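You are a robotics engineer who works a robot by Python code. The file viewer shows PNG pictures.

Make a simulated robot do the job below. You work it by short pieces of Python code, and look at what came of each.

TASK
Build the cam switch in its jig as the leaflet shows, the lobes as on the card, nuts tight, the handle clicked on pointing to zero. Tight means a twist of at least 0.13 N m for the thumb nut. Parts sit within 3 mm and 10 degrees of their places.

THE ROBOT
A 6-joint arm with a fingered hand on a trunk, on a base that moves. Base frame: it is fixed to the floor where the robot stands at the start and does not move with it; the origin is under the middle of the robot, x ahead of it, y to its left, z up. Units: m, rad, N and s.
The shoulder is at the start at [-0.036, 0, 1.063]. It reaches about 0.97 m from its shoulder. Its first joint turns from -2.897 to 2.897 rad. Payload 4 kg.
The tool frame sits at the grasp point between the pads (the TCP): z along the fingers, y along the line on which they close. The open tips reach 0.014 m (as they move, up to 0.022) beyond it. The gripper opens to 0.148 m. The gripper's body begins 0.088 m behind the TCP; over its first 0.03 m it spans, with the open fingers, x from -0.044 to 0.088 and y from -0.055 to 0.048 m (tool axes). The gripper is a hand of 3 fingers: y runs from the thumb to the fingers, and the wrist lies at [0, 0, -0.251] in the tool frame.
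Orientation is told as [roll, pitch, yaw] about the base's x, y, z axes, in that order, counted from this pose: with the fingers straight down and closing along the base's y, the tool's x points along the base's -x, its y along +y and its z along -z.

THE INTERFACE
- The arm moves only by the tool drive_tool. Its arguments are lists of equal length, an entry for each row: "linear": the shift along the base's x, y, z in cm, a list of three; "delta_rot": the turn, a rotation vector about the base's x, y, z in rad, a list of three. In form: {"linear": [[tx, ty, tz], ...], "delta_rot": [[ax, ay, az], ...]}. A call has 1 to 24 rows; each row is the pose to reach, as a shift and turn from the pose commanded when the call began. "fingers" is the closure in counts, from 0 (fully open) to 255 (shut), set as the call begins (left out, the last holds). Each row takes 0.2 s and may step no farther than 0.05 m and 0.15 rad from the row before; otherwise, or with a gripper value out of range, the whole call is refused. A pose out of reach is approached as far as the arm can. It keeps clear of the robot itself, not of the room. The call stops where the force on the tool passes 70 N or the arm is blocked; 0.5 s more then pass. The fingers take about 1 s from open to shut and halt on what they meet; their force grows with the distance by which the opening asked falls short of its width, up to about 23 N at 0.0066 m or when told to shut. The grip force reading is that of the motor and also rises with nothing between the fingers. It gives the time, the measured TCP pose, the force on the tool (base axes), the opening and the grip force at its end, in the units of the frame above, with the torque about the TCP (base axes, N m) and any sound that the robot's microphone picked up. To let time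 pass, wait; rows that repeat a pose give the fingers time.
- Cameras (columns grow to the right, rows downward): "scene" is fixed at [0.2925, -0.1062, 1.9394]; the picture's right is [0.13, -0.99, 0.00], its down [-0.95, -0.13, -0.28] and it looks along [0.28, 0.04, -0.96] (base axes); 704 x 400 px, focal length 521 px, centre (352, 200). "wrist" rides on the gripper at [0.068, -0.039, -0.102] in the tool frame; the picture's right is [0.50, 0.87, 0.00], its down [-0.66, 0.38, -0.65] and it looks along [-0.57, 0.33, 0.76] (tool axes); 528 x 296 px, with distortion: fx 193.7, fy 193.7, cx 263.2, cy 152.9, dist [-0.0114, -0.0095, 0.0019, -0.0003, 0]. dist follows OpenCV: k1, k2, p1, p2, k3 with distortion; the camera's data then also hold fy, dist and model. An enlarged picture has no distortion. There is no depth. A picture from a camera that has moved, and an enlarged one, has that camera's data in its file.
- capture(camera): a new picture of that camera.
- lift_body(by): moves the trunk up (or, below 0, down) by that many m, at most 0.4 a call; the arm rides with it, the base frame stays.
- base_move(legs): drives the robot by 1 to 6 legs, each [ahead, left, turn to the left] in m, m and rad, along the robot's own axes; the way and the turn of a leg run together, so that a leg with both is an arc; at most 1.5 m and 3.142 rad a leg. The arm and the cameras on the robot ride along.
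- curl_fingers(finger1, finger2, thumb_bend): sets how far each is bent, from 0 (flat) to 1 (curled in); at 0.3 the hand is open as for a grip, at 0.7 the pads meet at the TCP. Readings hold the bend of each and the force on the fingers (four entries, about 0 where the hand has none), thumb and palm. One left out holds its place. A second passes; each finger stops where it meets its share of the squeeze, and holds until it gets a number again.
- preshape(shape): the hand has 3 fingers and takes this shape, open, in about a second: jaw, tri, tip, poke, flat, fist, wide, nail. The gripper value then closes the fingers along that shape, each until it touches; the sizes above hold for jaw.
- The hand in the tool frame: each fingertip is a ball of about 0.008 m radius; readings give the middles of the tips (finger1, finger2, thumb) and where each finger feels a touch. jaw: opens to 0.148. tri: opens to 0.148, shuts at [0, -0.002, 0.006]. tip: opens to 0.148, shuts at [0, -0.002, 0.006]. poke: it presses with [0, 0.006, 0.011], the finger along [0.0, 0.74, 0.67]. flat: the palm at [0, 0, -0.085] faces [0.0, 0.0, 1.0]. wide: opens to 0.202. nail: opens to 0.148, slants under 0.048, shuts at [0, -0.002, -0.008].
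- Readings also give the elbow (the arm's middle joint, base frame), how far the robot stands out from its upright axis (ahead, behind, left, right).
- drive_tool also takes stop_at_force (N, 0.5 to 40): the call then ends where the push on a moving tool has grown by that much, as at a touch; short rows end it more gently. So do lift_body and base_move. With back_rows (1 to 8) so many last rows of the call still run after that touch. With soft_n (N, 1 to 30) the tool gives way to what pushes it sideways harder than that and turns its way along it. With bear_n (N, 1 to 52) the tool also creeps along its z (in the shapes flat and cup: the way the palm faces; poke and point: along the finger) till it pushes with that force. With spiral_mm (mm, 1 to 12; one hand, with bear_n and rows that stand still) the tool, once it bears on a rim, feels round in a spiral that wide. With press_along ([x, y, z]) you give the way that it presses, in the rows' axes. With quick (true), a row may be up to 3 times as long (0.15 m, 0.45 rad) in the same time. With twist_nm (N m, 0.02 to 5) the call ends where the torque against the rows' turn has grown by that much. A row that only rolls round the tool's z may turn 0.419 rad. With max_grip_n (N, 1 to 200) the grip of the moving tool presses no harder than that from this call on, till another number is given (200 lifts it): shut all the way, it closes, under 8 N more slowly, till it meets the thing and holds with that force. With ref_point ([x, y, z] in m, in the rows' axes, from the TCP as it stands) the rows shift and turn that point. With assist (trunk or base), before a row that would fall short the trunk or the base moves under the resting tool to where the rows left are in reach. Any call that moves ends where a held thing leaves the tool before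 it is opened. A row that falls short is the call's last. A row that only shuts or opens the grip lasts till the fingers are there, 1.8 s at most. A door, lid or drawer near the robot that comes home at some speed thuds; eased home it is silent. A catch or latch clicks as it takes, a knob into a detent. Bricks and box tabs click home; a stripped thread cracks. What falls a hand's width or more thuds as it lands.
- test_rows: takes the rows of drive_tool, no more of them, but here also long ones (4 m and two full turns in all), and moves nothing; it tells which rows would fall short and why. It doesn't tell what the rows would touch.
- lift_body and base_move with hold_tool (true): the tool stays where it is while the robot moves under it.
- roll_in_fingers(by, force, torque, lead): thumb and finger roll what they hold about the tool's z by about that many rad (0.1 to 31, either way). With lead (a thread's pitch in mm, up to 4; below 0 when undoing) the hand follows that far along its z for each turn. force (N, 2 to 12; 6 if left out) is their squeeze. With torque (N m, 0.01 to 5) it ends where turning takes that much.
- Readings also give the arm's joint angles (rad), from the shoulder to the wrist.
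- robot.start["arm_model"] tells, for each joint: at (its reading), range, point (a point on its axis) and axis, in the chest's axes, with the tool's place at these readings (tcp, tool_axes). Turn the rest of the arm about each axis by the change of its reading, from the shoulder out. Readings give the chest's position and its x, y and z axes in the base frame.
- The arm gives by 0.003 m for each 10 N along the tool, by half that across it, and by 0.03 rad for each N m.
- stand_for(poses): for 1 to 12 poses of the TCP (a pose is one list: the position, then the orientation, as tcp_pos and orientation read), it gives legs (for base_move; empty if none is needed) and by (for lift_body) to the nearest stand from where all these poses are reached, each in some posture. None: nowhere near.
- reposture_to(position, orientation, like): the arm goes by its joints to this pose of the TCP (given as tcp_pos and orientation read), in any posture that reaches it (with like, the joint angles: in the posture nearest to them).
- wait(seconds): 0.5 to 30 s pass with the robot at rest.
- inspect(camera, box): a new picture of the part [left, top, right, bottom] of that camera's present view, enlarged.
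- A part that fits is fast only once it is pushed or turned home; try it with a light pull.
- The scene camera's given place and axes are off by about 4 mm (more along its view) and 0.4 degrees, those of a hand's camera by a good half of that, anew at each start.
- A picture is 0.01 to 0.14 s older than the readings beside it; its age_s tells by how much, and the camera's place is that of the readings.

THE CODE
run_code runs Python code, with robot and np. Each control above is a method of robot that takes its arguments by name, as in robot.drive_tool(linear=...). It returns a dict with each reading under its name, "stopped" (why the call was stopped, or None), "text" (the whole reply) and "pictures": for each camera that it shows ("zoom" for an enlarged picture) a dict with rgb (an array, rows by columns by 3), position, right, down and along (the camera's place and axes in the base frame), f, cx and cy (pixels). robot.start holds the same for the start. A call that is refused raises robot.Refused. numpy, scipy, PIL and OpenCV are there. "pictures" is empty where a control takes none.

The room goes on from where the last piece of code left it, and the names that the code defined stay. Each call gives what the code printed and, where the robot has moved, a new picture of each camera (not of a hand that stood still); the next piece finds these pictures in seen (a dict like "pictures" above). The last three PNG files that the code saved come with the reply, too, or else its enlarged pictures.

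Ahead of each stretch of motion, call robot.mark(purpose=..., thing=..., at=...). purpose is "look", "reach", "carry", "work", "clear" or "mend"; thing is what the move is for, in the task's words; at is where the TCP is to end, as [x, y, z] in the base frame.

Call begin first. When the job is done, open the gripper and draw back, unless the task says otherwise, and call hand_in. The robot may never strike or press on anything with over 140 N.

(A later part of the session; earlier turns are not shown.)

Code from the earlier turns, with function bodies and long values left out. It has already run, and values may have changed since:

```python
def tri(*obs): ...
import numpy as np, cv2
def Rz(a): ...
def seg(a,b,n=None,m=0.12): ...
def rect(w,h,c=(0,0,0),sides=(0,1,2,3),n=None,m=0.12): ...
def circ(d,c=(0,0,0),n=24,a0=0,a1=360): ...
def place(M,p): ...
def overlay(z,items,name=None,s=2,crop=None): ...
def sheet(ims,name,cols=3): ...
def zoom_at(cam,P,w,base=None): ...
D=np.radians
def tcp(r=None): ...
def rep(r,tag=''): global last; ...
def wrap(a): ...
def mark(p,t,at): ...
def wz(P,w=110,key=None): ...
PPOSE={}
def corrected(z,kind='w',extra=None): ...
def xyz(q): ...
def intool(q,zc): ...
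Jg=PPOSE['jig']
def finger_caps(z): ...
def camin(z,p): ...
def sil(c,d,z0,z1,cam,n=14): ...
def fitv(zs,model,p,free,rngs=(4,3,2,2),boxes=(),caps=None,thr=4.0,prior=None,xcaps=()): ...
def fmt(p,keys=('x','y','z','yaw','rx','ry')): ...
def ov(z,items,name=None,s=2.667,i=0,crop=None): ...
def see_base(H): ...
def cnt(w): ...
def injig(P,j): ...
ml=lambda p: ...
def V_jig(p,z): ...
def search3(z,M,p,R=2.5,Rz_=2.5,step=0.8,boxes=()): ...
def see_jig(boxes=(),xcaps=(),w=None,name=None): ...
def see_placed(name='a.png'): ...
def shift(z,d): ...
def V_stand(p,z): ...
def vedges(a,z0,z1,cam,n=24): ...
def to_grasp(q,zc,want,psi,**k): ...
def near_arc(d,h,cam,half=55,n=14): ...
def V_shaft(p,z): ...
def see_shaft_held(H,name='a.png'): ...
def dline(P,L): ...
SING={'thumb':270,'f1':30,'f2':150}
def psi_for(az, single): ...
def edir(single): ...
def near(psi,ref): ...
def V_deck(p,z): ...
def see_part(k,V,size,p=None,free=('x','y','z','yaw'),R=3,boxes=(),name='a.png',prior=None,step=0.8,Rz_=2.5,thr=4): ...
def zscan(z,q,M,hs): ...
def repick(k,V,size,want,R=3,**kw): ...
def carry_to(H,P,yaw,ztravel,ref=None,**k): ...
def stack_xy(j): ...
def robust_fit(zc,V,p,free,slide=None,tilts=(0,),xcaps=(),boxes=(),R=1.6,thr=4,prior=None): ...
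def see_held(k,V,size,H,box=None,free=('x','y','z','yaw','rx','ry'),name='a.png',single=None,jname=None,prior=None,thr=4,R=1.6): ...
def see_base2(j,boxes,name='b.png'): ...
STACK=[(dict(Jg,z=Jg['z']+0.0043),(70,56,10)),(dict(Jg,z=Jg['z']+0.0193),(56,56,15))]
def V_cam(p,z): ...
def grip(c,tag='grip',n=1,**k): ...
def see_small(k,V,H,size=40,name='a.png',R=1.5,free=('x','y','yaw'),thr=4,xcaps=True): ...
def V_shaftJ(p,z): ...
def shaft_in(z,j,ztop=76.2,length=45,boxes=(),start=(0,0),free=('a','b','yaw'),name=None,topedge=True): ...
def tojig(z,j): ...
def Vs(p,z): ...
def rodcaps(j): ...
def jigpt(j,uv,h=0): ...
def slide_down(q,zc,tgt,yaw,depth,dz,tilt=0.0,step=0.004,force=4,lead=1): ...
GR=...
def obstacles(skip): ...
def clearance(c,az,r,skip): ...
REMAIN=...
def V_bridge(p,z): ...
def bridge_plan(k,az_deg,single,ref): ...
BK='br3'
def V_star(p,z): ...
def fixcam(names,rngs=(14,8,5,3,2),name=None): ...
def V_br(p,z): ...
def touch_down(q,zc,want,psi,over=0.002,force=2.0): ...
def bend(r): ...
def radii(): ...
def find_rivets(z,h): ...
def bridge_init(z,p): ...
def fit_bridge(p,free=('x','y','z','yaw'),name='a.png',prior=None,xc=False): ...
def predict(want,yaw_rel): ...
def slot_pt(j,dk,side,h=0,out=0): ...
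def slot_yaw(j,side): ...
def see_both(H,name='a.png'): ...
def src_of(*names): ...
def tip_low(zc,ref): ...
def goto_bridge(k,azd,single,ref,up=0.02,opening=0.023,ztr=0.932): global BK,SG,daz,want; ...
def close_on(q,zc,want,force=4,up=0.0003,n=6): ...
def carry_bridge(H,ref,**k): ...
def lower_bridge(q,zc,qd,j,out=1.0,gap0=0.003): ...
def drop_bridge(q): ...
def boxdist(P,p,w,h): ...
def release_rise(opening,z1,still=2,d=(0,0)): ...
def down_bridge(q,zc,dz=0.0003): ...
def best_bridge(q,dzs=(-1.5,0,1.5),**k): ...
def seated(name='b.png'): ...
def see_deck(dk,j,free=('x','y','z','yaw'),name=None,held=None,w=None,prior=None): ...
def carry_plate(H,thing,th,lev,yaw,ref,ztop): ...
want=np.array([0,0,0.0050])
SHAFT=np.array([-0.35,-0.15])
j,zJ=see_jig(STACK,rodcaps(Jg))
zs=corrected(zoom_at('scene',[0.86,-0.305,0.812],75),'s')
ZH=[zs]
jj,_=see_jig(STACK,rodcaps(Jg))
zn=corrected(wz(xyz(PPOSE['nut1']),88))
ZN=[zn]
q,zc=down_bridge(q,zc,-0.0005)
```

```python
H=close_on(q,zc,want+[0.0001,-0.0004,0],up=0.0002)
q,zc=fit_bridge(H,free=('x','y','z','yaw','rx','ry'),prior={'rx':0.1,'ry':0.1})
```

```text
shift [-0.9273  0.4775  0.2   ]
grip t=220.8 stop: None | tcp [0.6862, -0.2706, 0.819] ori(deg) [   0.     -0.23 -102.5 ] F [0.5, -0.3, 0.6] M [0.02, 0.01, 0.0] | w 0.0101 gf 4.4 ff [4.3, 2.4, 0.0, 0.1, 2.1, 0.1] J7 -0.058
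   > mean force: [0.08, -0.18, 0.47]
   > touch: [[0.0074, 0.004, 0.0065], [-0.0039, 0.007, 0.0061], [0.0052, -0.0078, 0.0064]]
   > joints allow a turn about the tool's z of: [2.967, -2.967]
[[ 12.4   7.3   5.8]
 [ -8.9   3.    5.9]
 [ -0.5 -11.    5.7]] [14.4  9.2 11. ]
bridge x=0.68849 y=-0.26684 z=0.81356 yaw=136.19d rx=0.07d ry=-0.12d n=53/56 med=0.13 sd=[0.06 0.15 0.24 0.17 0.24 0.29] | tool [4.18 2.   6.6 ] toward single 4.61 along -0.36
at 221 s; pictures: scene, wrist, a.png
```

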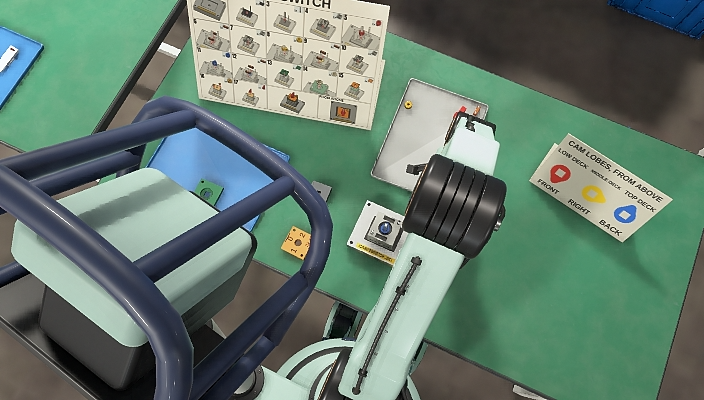

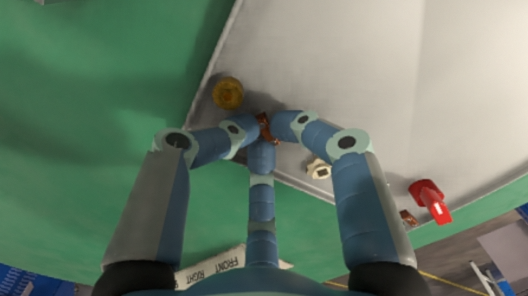

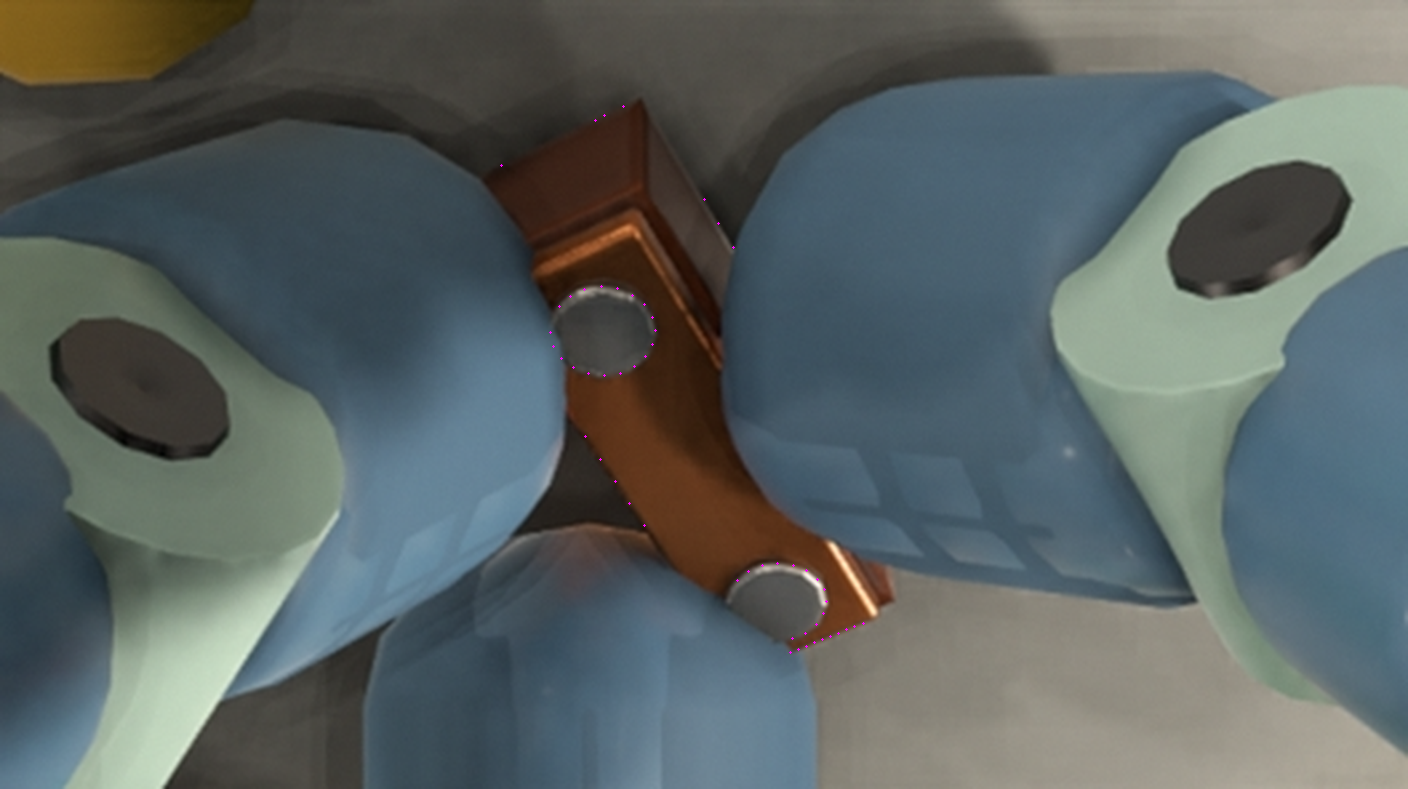

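```python
ZH.append(corrected(wz([0.851,-0.295,0.815],95)));ZST=[corrected(wz(xyz(PPOSE['star']),88))];ZN.append(corrected(wz(xyz(PPOSE['nut1']),88)));QB5=dict(q)
H=intool(q,zc);DK='top';SIDE=1
q,zc,qd,j=carry_bridge(H,-167,max_grip_n=3)
```

```text
to [ 0.5613 -0.1521  0.9281] -165.5412517605737
 t=223.8 stop: None | tcp [0.5609, -0.1502, 0.9294] ori(deg) [   0.17    0.29 -165.76] F [1.2, 0.8, -0.4] M [0.03, 0.01, 0.0] | w 0.0098 gf 3.0 ff [2.9, 1.6, 0.0, 0.0, 1.3, 0.0] J7 1.346
   > touch: [[0.0074, 0.0045, 0.0067], [-0.0031, 0.0065, 0.0069], [0.0048, -0.0078, 0.0076]]
   > joints allow a turn about the tool's z of: [1.571, -4.363]
bridge x=0.56749 y=-0.15050 z=0.92270 yaw=73.65d rx=0.92d ry=3.85d n=54/64 med=0.13 sd=[0.06 0.06 0.13 0.24 0.22 0.28] | tool [4.89 1.36 6.69] toward single 4.92 along -1.27
jig x=0.54508 y=-0.14474 z=0.82678 yaw=-106.82d n=136/141 med=0.07 sd=[0.05 0.03 0.18 0.04]
in jig [-0.97 23.11 95.92] 0.4662279826278788
[[ 12.4   7.3   5.8]
 [ -8.9   3.    5.9]
 [ -0.5 -11.    5.7]] [14.4  9.2 11. ]
deck x=0.54639 y=-0.14400 z=0.87576 yaw=-106.71d n=152/152 med=0.18 sd=[0.05 0.03 0.14 0.06] in jig [-1.09  1.03 48.98] 0.11
at 224 s; pictures: scene, wrist, a.png, b.png
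```

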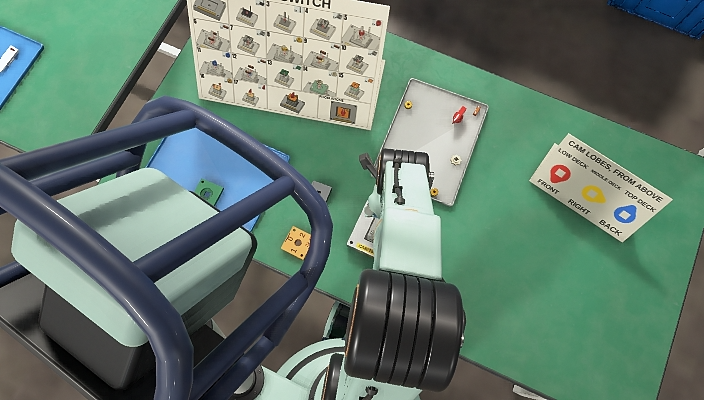

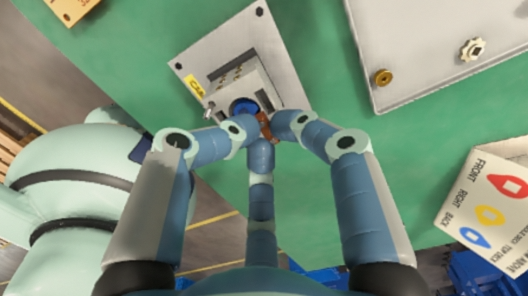

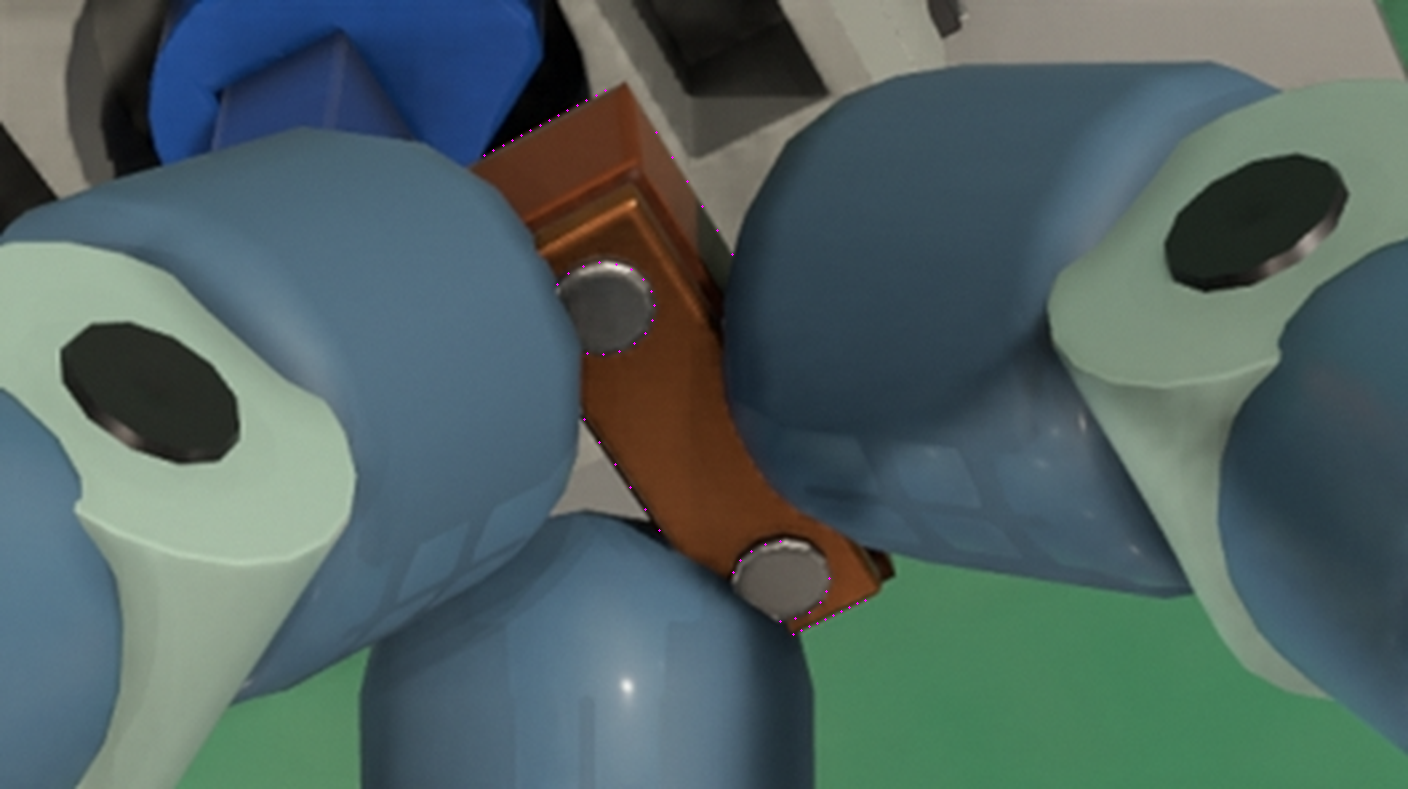

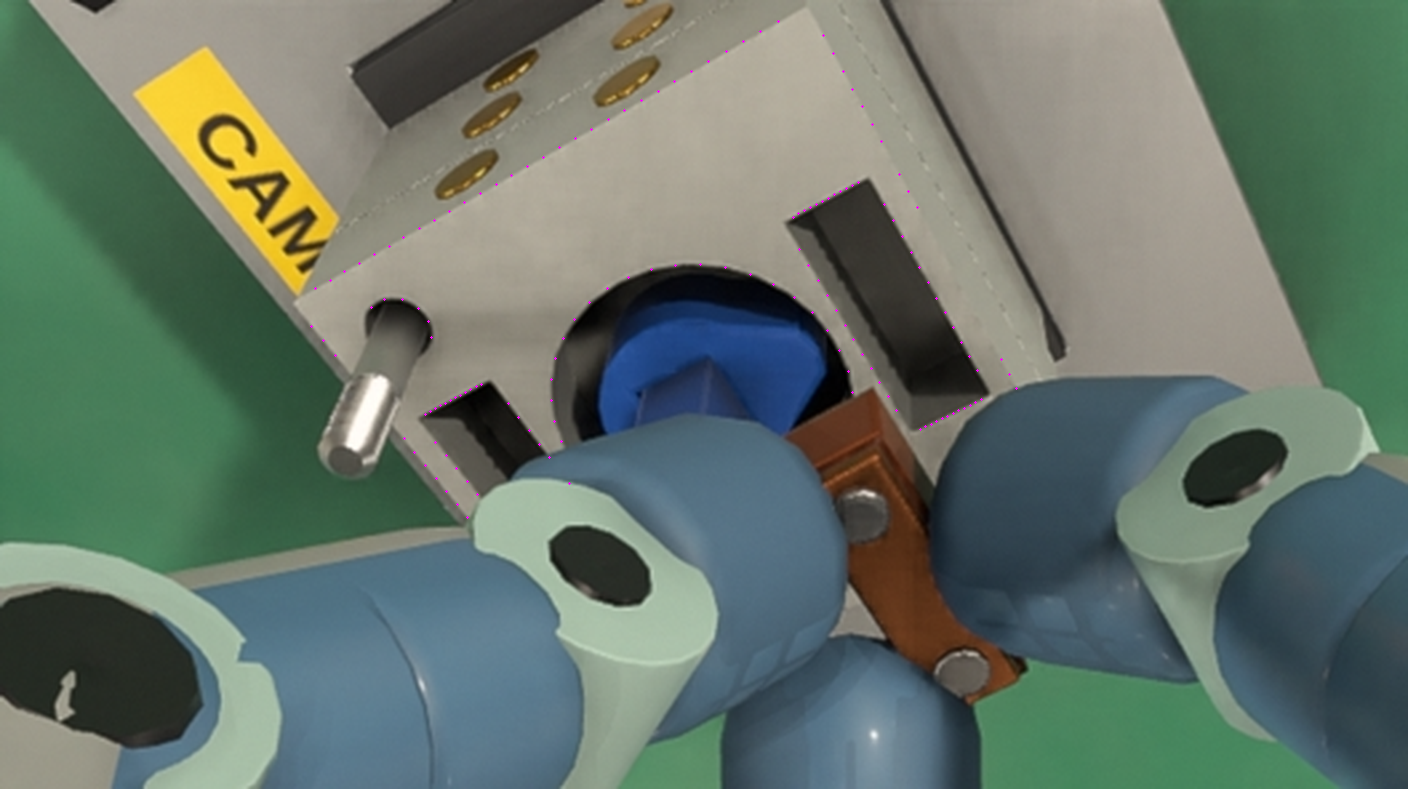

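```python
q,zc,qd,j=lower_bridge(q,zc,qd,j,out=0.0,gap0=0.0035);print('tips over deck',tip_low(zc,qd['z']))
```

```text
nudge mm [ -1.44   0.57 -34.5 ] deg [-0.92 -3.85 -0.36]
 t=225.0 stop: None | tcp [0.5602, -0.151, 0.8951] ori(deg) [   1.83    3.61 -166.27] F [-0.2, -0.9, 0.6] M [-0.02, 0.01, -0.01] | w 0.0097 gf 3.3 ff [2.9, 1.6, 0.0, 0.0, 1.3, 0.0] J7 1.422
   > touch: [[0.0074, 0.004, 0.0072], [-0.0026, 0.0069, 0.0064], [0.0042, -0.0087, 0.0063]]
   > joints allow a turn about the tool's z of: [1.571, -4.363]
bridge x=0.56550 y=-0.15066 z=0.88763 yaw=72.96d rx=0.23d ry=0.07d n=55/65 med=0.15 sd=[0.06 0.07 0.15 0.2  0.21 0.24] | tool [4.83 1.44 6.91] toward single 4.90 along -1.17
jig x=0.54406 y=-0.14556 z=0.82575 yaw=-106.92d n=126/127 med=0.06 sd=[0.05 0.03 0.15 0.05]
deck x=0.54547 y=-0.14455 z=0.87506 yaw=-106.99d n=65/66 med=0.14 sd=[0.07 0.07 0.22 0.09] in jig [-1.37  1.06 49.31] -0.07
bottom from slot (by deck) [-0.05 -0.08  3.27] (by jig) [-0.3  -0.06  3.19] yaw -0.05
[[ 12.4   7.3   5.8]
 [ -8.9   3.    5.9]
 [ -0.5 -11.    5.7]] [14.4  9.2 11. ]
tips over deck [6.35 4.78 5.05]
at 225 s; pictures: scene, wrist, a.png, b.png
```

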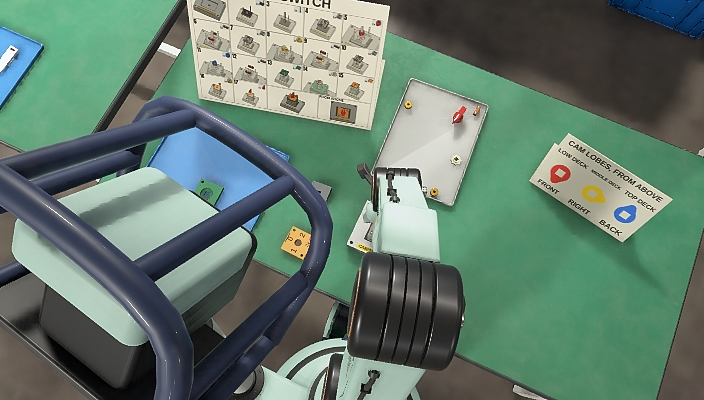

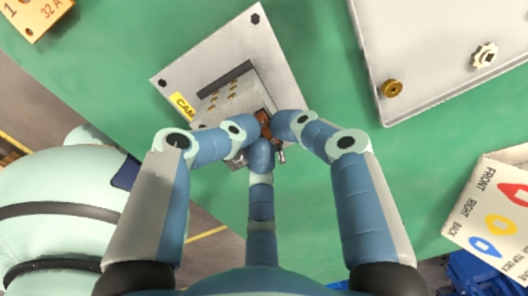

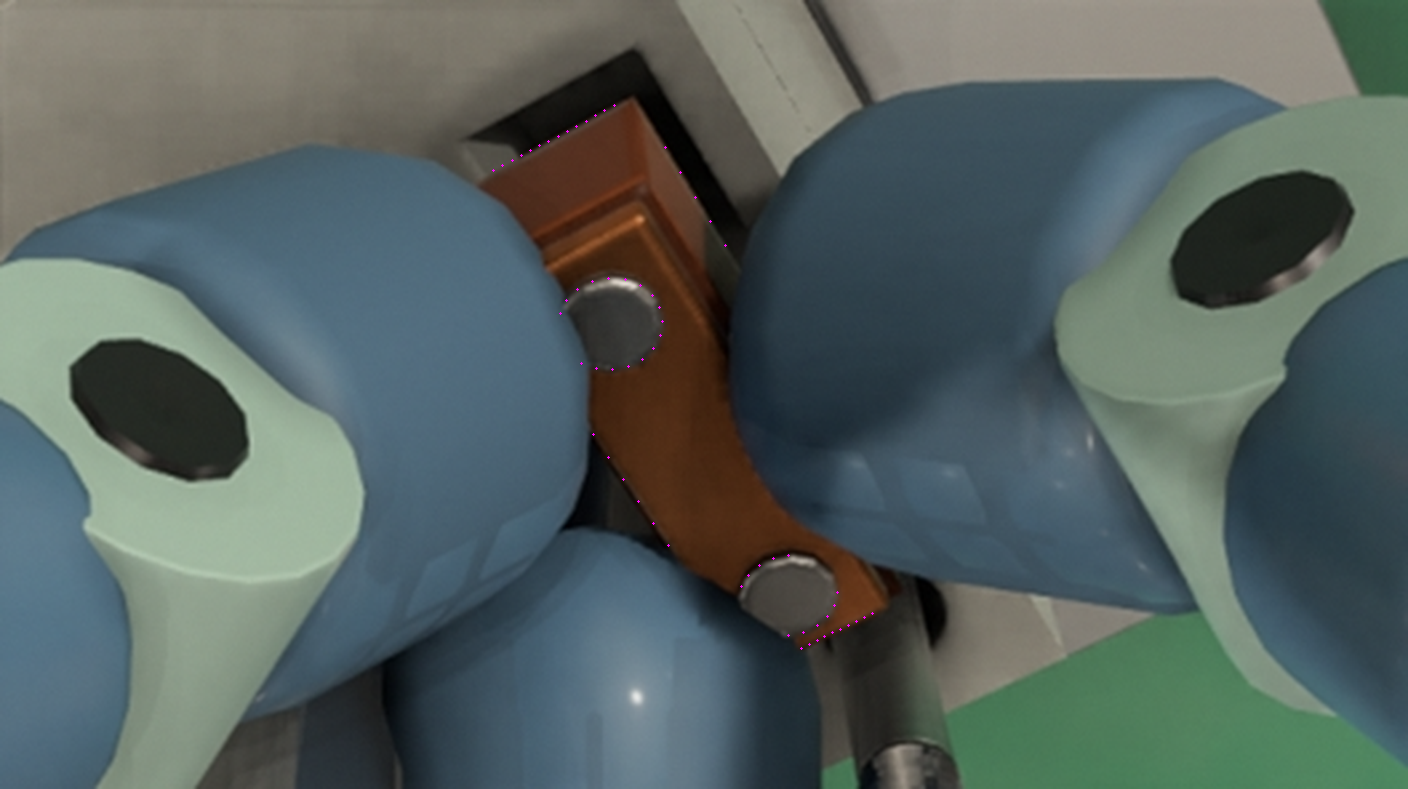

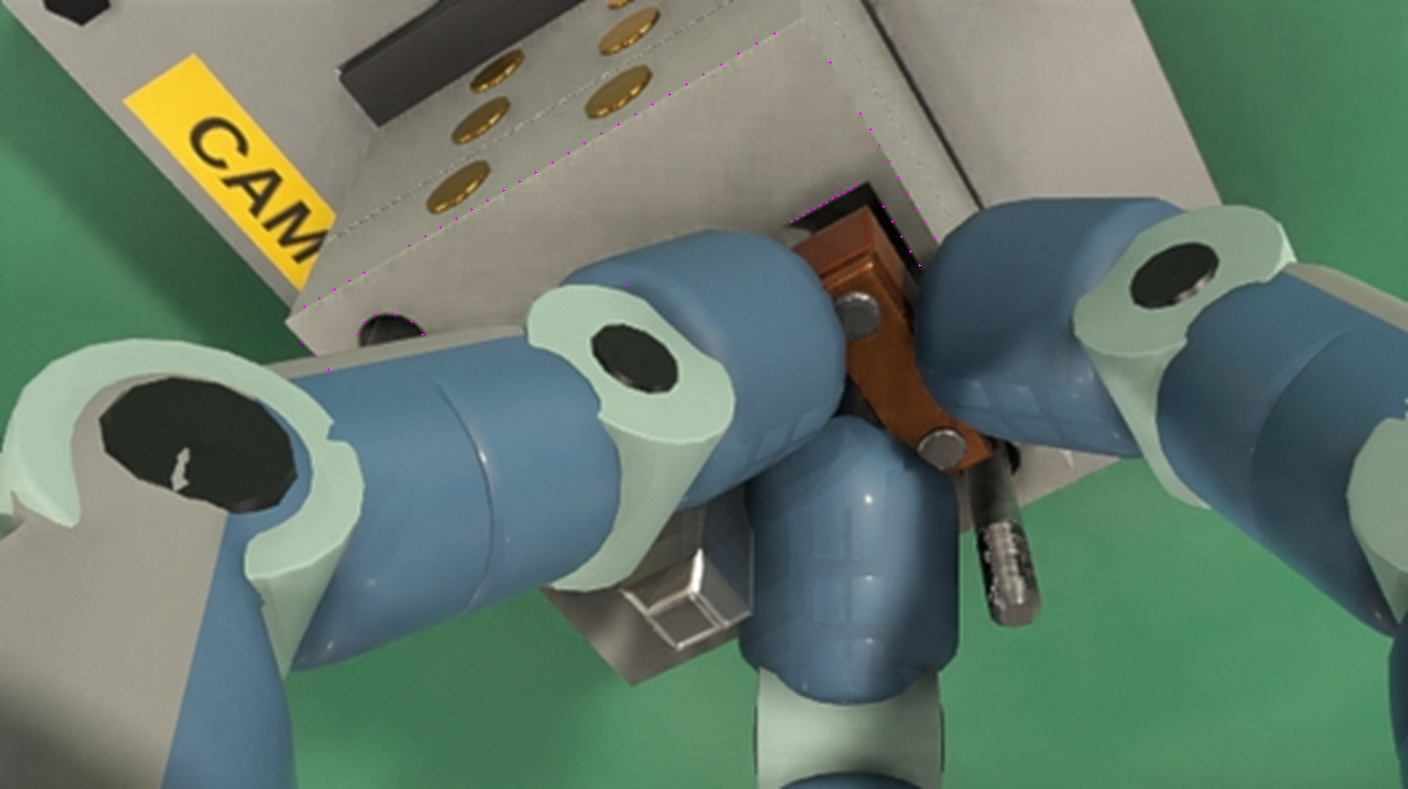

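```python
H=intool(q,zc)
slide_down(q,zc,jigpt(qd,[0.1,21*SIDE]),slot_yaw(qd,SIDE),9.3,-0.0046,step=0.0016,force=3.0,lead=0)
q,zc,qd,j=see_both(H);H=intool(q,zc);print('tips over deck',tip_low(zc,qd['z']))
```

```text
side mm [ 0.04 -0.17  0.  ] deg [-0.   -0.    0.05]
 t=225.9 stop: None | tcp [0.5601, -0.1523, 0.8893] ori(deg) [   1.83    3.55 -166.1 ] F [-0.1, 0.1, -0.5] M [-0.03, -0.01, 0.03] | w 0.0098 gf 2.8 ff [2.9, 1.6, 0.0, 0.0, 1.2, 0.0] J7 1.422
   > touch: [[0.0071, 0.0045, 0.0072], [-0.0027, 0.0067, 0.007], [0.005, -0.0087, 0.0074]]
   > joints allow a turn about the tool's z of: [1.571, -4.363]
rivets not found 3
bridge x=0.56561 y=-0.15104 z=0.88459 yaw=73.19d rx=-1.99d ry=0.31d n=27/32 med=0.06 sd=[0.1  0.1  0.25 0.28 0.34 0.41] | tool [5.73 0.49 5.87] toward single 5.21 along -2.44
jig x=0.54439 y=-0.14589 z=0.82531 yaw=-106.95d n=131/131 med=0.07 sd=[0.05 0.03 0.15 0.05]
deck x=0.54490 y=-0.14606 z=0.87433 yaw=-107.08d n=36/37 med=0.11 sd=[0.1  0.07 0.24 0.11] in jig [ 0.02  0.54 49.02] -0.13
bottom from slot (by deck) [-1.    0.31  0.96] (by jig) [ 0.15 -0.18  0.58] yaw 0.27
[[ 12.4   7.3   5.8]
 [ -8.9   3.    5.9]
 [ -0.5 -11.    5.7]] [14.4  9.2 11. ]
tips over deck [2.97 1.41 1.66]
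at 227 s; pictures: scene, wrist, a.png, b.png
```

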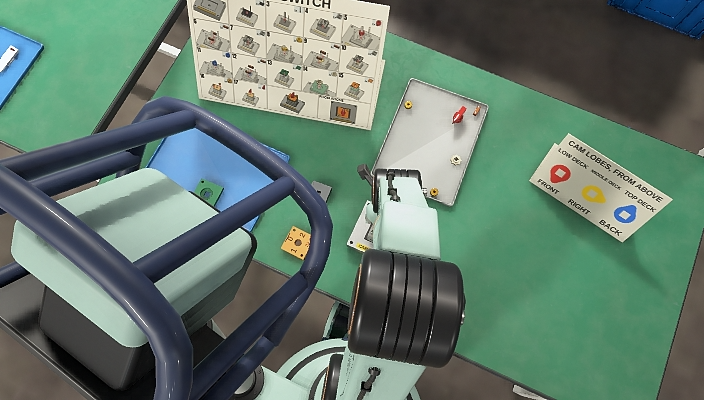

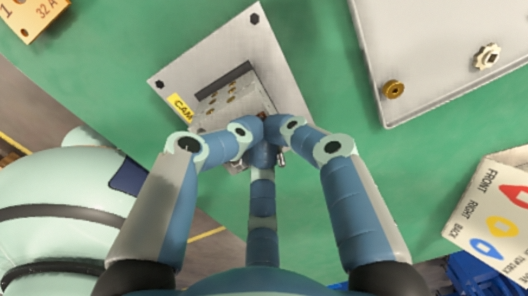

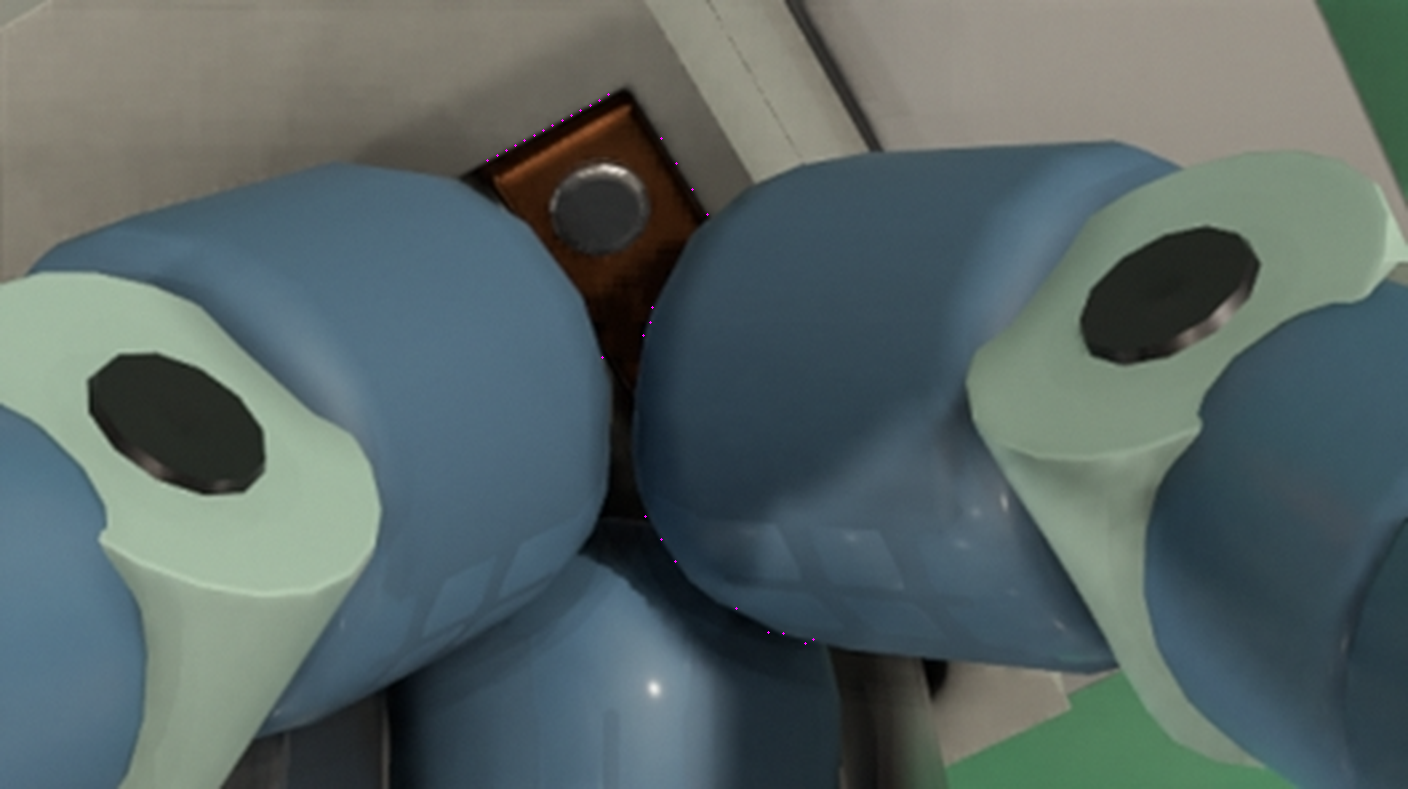

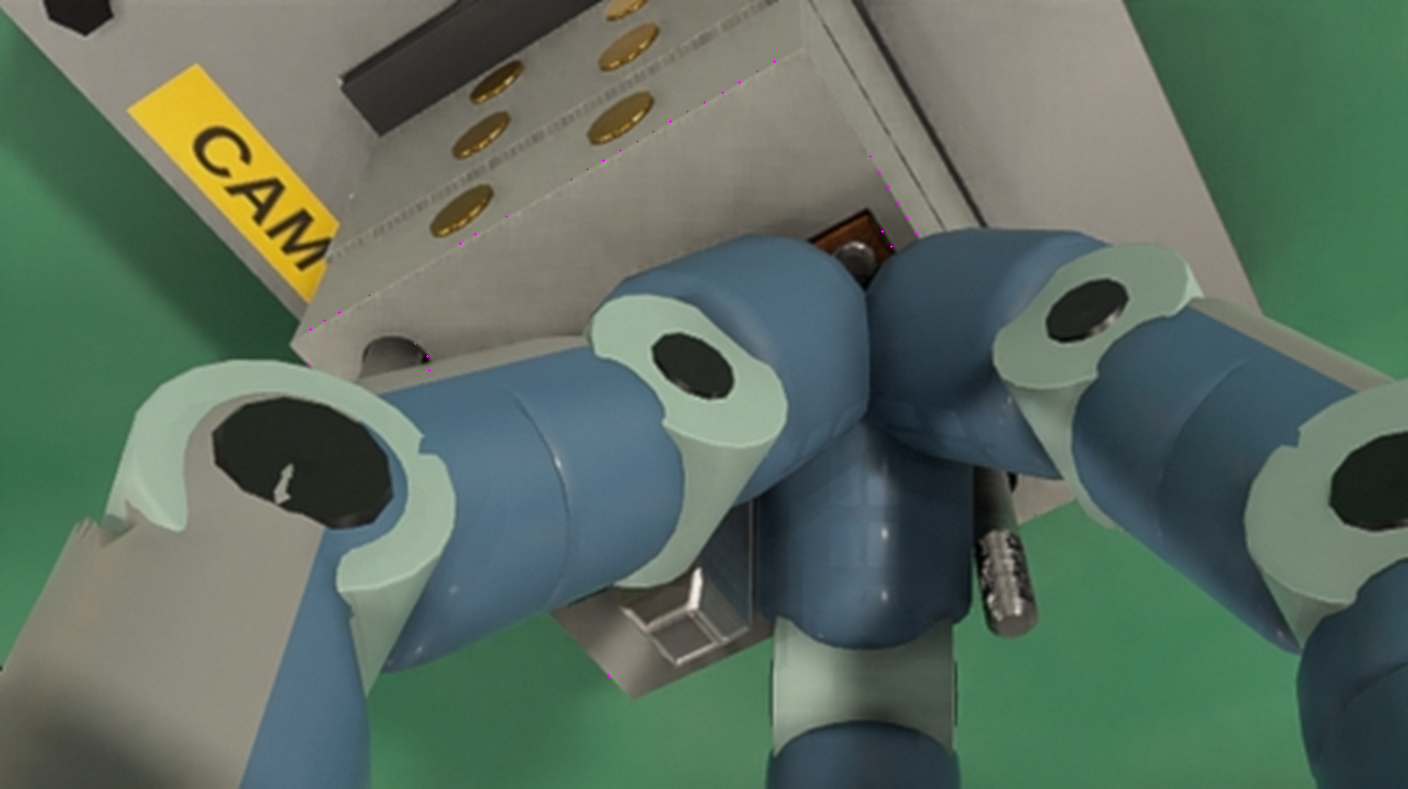

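```python
REMAIN.remove('br5');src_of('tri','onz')
h0=dict(ZH[0],s=2);h1=dict(ZH[1],s=2.6667);h2=dict(ZH[2],s=2.6667)
A_={'stripe front':((457.5,479),(625.5,348),(898,270)),'stripe back':((548,368),(772,435.5),(1013.5,472.5)),'tail L':((617,210),(1024,483),(1258,630)),'tail R':((687,259),(838,568),(1005,720)),'tip top':((447,497),(592,325),(868,222))}
for k,(a,b,c) in A_.items(): print(k,tri((h0,*a),(h1,*b),(h2,*c)))
overlay(ZH[3],[],'a.png',s=2.667);overlay(ZST[0],[],'b.png',s=2)
```

```text
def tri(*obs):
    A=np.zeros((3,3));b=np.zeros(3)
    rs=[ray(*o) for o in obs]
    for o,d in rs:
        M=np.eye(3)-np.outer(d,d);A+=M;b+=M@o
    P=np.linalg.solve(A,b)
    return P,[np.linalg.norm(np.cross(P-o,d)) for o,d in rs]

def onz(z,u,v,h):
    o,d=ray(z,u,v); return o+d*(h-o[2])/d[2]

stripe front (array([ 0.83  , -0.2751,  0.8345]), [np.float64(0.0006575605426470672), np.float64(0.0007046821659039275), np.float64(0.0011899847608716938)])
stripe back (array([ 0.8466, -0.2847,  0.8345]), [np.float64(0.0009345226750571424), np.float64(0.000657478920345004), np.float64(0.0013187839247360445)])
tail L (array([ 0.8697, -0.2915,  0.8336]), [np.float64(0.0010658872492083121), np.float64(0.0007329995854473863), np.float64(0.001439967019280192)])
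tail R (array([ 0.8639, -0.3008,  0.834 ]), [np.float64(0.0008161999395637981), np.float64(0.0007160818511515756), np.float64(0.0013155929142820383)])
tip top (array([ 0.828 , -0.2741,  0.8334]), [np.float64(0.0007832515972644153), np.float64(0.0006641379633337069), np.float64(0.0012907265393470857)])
at 227 s; pictures: a.png, b.png
```

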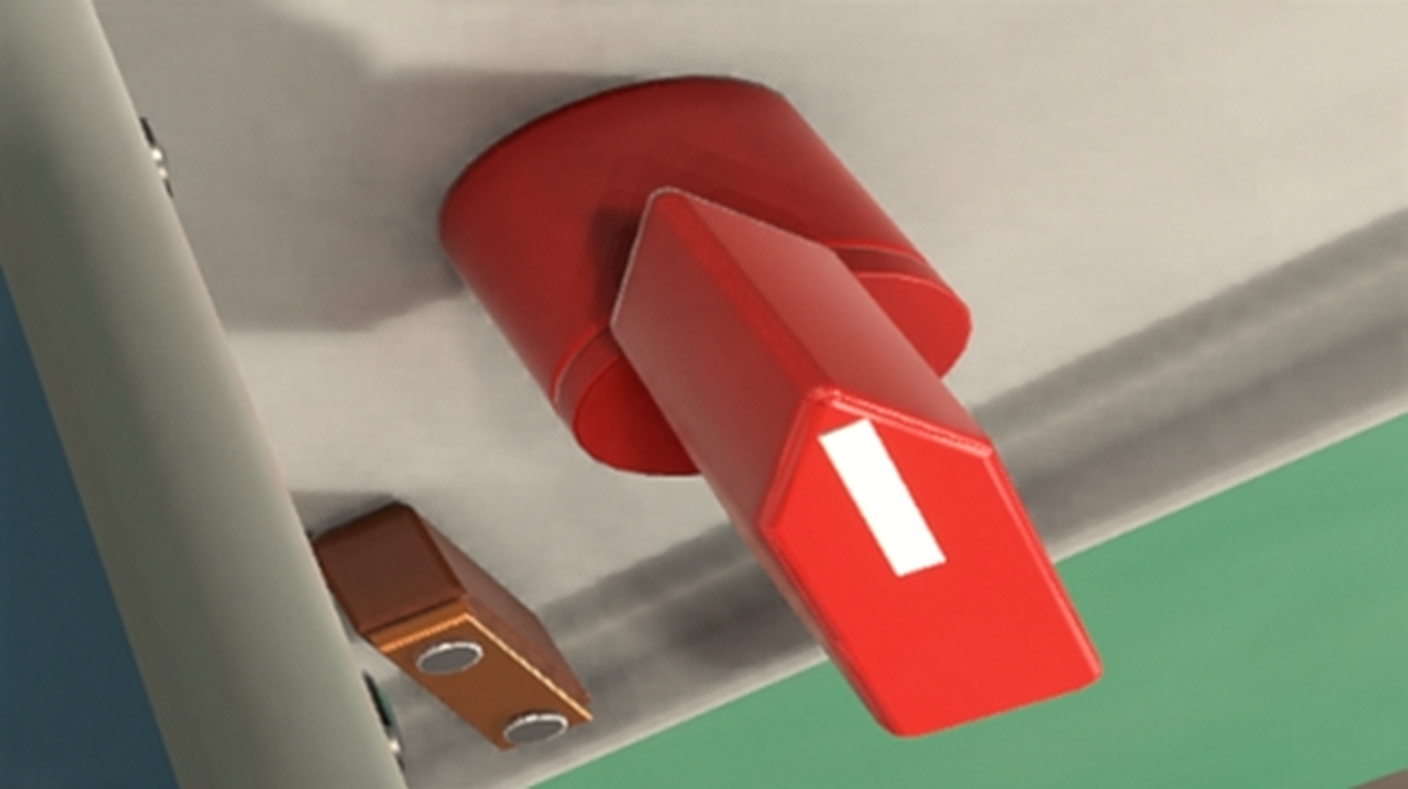

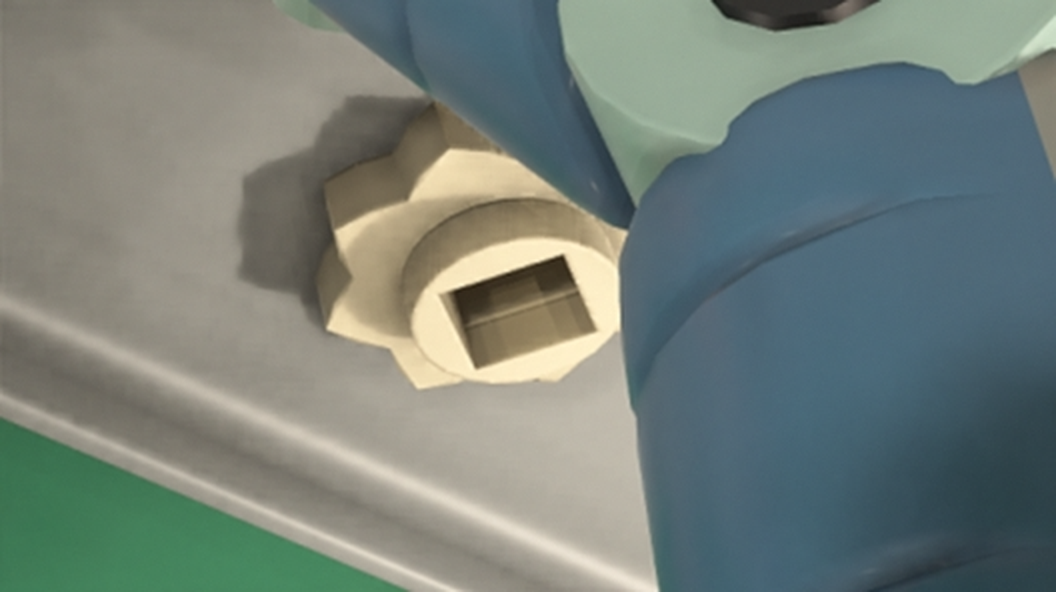

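```python
def V_handle(p,z):
    cam=camin(z,p);a,b,w,s=p['a'],p['b'],p['w'],p['s']
    o=[seg((-b,-w,0),(s,-w,0),16,0.06),seg((-b,w,0),(s,w,0),16,0.06),seg((-b,-w,0),(-b,w,0),8,0.2),seg((s,-w,0),(a,-0.6,0),8),seg((s,w,0),(a,0.6,0),8),
       rect(p['sl'],p['sw'],(p['sc'],0,0.3),n=10)]
    if p.get('hub',1): o+=[sil((0,0),p['d'],-p['H']+1,-p['hh']-2,cam,10),near_arc(p['d'],-p['H'],cam,60,16)]
    return np.vstack(o)
HD=dict(x=0.8462,y=-0.2845,z=0.834,yaw=D(150),a=21.5,b=23.5,w=5.5,s=11.0,sl=19.2,sw=2.6,sc=9.2,d=24.0,H=31.2,hh=13.5)
ims=[]
for i,z in enumerate(ZH):
    p=search3(z,V_handle(HD,z),HD,R=2.5,Rz_=1.6,step=0.5);p=fitv(z,V_handle,p,('x','y','yaw'),rngs=(8,5,3),caps=[]);print(i,fmt(p));ims.append(ov(z,[(V_handle,p,None)],s=1.0 if i==0 else 1.33))
sheet(ims,'a.png',2)
```

```text
Traceback (most recent call last):
  File "code154", line 10, in <module>
    p=search3(z,V_handle(HD,z),HD,R=2.5,Rz_=1.6,step=0.5);p=fitv(z,V_handle,p,('x','y','yaw'),rngs=(8,5,3),caps=[]);print(i,fmt(p));ims.append(ov(z,[(V_handle,p,None)],s=1.0 if i==0 else 1.33))
  File "code37", line 12, in search3
    P0,T=place(M,p);ok=~occluded(z,P0,boxes);P0=P0[ok];T=T[ok];best=(-1,None)
                        ~~~~~~~~^^^^^^^^^^^^
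KeyError: 'tips'
at 227 s; pictures: none, as the robot has not moved
```

```python
_fc=finger_caps
def finger_caps(z): return _fc(z) if 'tips' in z.get('raw',z) else []
ims=[];HP=[]
for i,z in enumerate(ZH):
    p=search3(z,V_handle(HD,z),HD,R=2.5,Rz_=1.6,step=0.5);p=fitv(z,V_handle,p,('x','y','yaw'),rngs=(8,5,3),caps=[])
    p=fitv(z,V_handle,p,('x','y','yaw','a','b','w','s','d','sl','sw')+(('H',) if i in(1,3) else ()),rngs=(8,5,3,2),caps=[],prior={'b':3,'a':3,'s':2})
    print(i,fmt(p,('x','y','z','yaw','a','b','w','s','d','sl','sw','H')));HP.append(p);ims.append(ov(z,[(V_handle,p,None)],s=1.0 if i==0 else 1.33))
sheet(ims,'a.png',2)
```

```text
0 x=0.84614 y=-0.28501 z=0.83390 yaw=150.78d a=20.02 b=23.92 w=5.62 s=9.51 d=23.73 sl=19.13 sw=2.46 H=31.20 n=95/108 med=0.19 sd=[0.03 0.03 0.11 0.56 0.06 0.04 0.39 0.15 0.06 0.08]
1 x=0.84823 y=-0.28636 z=0.83240 yaw=149.81d a=23.00 b=23.87 w=5.57 s=11.84 d=22.83 sl=19.51 sw=2.50 H=31.55 n=96/110 med=0.16 sd=[0.04 0.03 0.09 0.2  0.09 0.03 0.17 0.07 0.09 0.06 0.1 ]
<string>:25: RuntimeWarning: invalid value encountered in sqrt
2 x=0.84612 y=-0.28341 z=0.83540 yaw=150.00d a=20.37 b=23.73 w=5.92 s=11.07 d=-196863120.07 sl=19.30 sw=2.46 H=31.20 n=82/96 med=0.21 sd=
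3 x=0.84537 y=-0.28360 z=0.83540 yaw=150.04d a=23.84 b=23.63 w=5.90 s=10.33 d=20.97 sl=19.36 sw=2.48 H=32.06 n=97/114 med=0.22 sd=[0.04 0.03 0.09 0.26 0.08 0.02 0.23 0.07 0.09 0.05 0.1 ]
at 227 s; pictures: a.png
```

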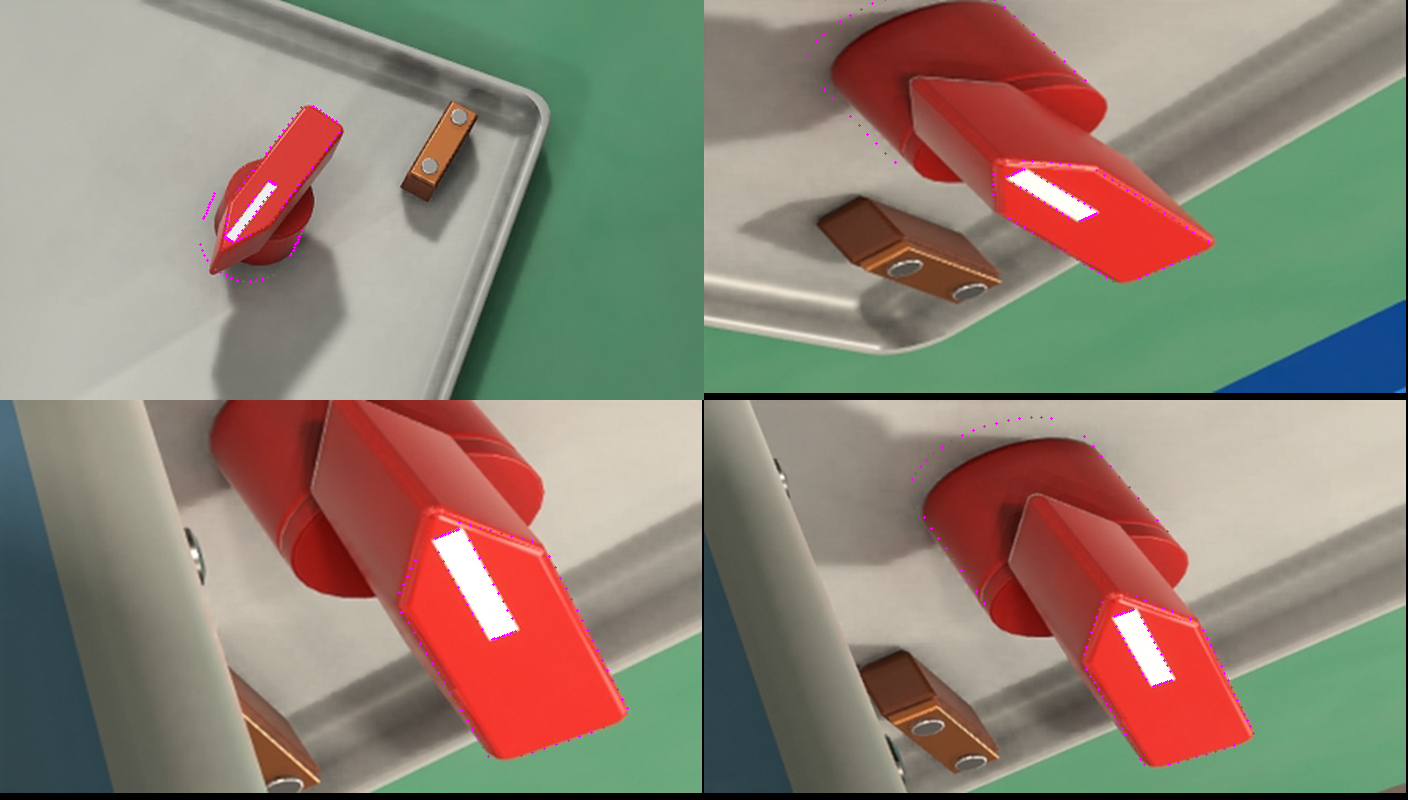

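```python
HW=dict(x=0.8461,y=-0.2848,z=0.834,yaw=D(150.2))
def sdf_world(P):
    """distance (mm) from points to handle, rims, star"""
    l=(P-xyz(HW))@Rz(HW['yaw'])*1000
    d=np.abs(l-[-1,0,-7.5])-[23,5.8,7.5];bar=np.linalg.norm(np.maximum(d,0),axis=1)+np.minimum(d.max(1),0)
    d=np.c_[np.hypot(l[:,0]+3.5,l[:,1])-12.2,np.abs(l[:,2]+22.5)-9];hub=np.linalg.norm(np.maximum(d,0),axis=1)+np.minimum(d.max(1),0)
    out=[bar,hub]
    for k in('right','back','left','front'):
        a,b=GR[k];t=(b-a)[:2];t/=np.linalg.norm(t);n=np.array([-t[1],t[0]]);h=(P[:,:2]-a[:2])@n*1000
        if (np.array([0.78,-0.23])-a[:2])@n<0: h=-h
        out.append(np.hypot(h,np.maximum(P[:,2]-0.808,0)*1000)-2.0)
    l=(P-xyz(PPOSE['star']))*1000;out.append(np.hypot(np.maximum(np.hypot(l[:,0],l[:,1])-12.7,0),np.maximum(l[:,2],0)))
    return np.min(out,0),np.argmin(out,0)
def finger_pts(c,az,r):
    P=[];R=[]
    for a in az:
        e=np.array([np.cos(a),np.sin(a),0])
        for t,rad in((0,8.3),(0.25,9),(0.5,9.5),(0.75,9.5),(1,10),(1.4,10.5)):
            P.append(c+e*(r+11*min(t,1)+4.5*max(t-1,0)/0.4)/1000+[0,0,(-7.3+18*t)/1000]);R.append(rad)
    return np.array(P),np.array(R)
def grip_clear(x,y,yaw,sg,r=18.7):
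    az=yaw+sg*np.pi/2;c=np.array([x-0.0044*np.cos(az),y-0.0044*np.sin(az),0.8118+0.0063])
    P,R=finger_pts(c,az+D(np.array([0,120,240])),r);d,i=sdf_world(P);return (d-R).min()
b6=PPOSE['br6'];res=[]
for dx in np.arange(-90,5,2.0):
    for dy in np.arange(-6,50,2.0):
        for dth in range(-90,91,10):
            for sg in(1,-1):
                c=grip_clear(b6['x']+dx/1000,b6['y']+dy/1000,b6['yaw']+D(dth),sg)
                if c>1.5: res.append((np.hypot(dx,dy),dx,dy,dth,sg,round(c,1)))
res.sort();print(len(res))
for r_ in res[:25]: print(np.round(r_,1))
print([np.round(r_,1) for r_ in res if r_[5]>4][:12])
```

```text
3928
[ 2.  -2.   0.  60.   1.   2.2]
[ 2.   0.   2.  50.   1.   2.5]
[ 2.8 -2.   2.  50.   1.   2.1]
[ 2.8 -2.   2.  60.   1.   2.7]
[ 4.  -4.   0.  60.   1.   1.8]
[ 4.   0.   4.  30.   1.   1.6]
[ 4.   0.   4.  40.   1.   2.7]
[ 4.   0.   4.  50.   1.   3.2]
[ 4.5 -4.   2.  50.   1.   1.7]
[ 4.5 -4.   2.  60.   1.   1.9]
[ 4.5 -2.   4.  40.   1.   2.3]
[ 4.5 -2.   4.  50.   1.   3.7]
[ 4.5 -2.   4.  60.   1.   2.9]
[ 4.5  2.   4.  40.   1.   3.1]
[ 4.5  2.   4.  50.   1.   1.6]
[ 4.5  4.   2.  40.   1.   1.6]
[ 5.7 -4.   4.  40.   1.   1.9]
[ 5.7 -4.   4.  50.   1.   3.3]
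[ 5.7  4.   4.  40.   1.   2. ]
[ 6.   0.   6.  30.   1.   1.5]
[ 6.   0.   6.  40.   1.   4.4]
[ 6.   0.   6.  50.   1.   3.6]
[ 6.   0.   6.  60.   1.   1.9]
[ 6.3 -2.   6.  30.   1.   1.6]
[ 6.3 -2.   6.  40.   1.   3.9]
[array([ 6. ,  0. ,  6. , 40. ,  1. ,  4.4]), array([ 6.3, -2. ,  6. , 50. ,  1. ,  5.3]), array([ 7.2, -4. ,  6. , 50. ,  1. ,  5. ]), array([ 8. ,  0. ,  8. , 40. ,  1. ,  4.1]), array([ 8. ,  0. ,  8. , 50. ,  1. ,  4.1]), array([ 8.2, -2. ,  8. , 40. ,  1. ,  4.1]), array([ 8.2, -2. ,  8. , 50. ,  1. ,  5.8]), array([ 8.9, -4. ,  8. , 40. ,  1. ,  4.3]), array([ 8.9, -4. ,  8. , 50. ,  1. ,  4.6]), array([10. , -6. ,  8. , 40. ,  1. ,  4.6]), array([10. ,  0. , 10. , 50. ,  1. ,  4.5]), array([10.2, -2. , 10. , 50. ,  1. ,  5.7])]
at 227 s; pictures: none, as the robot has not moved
```

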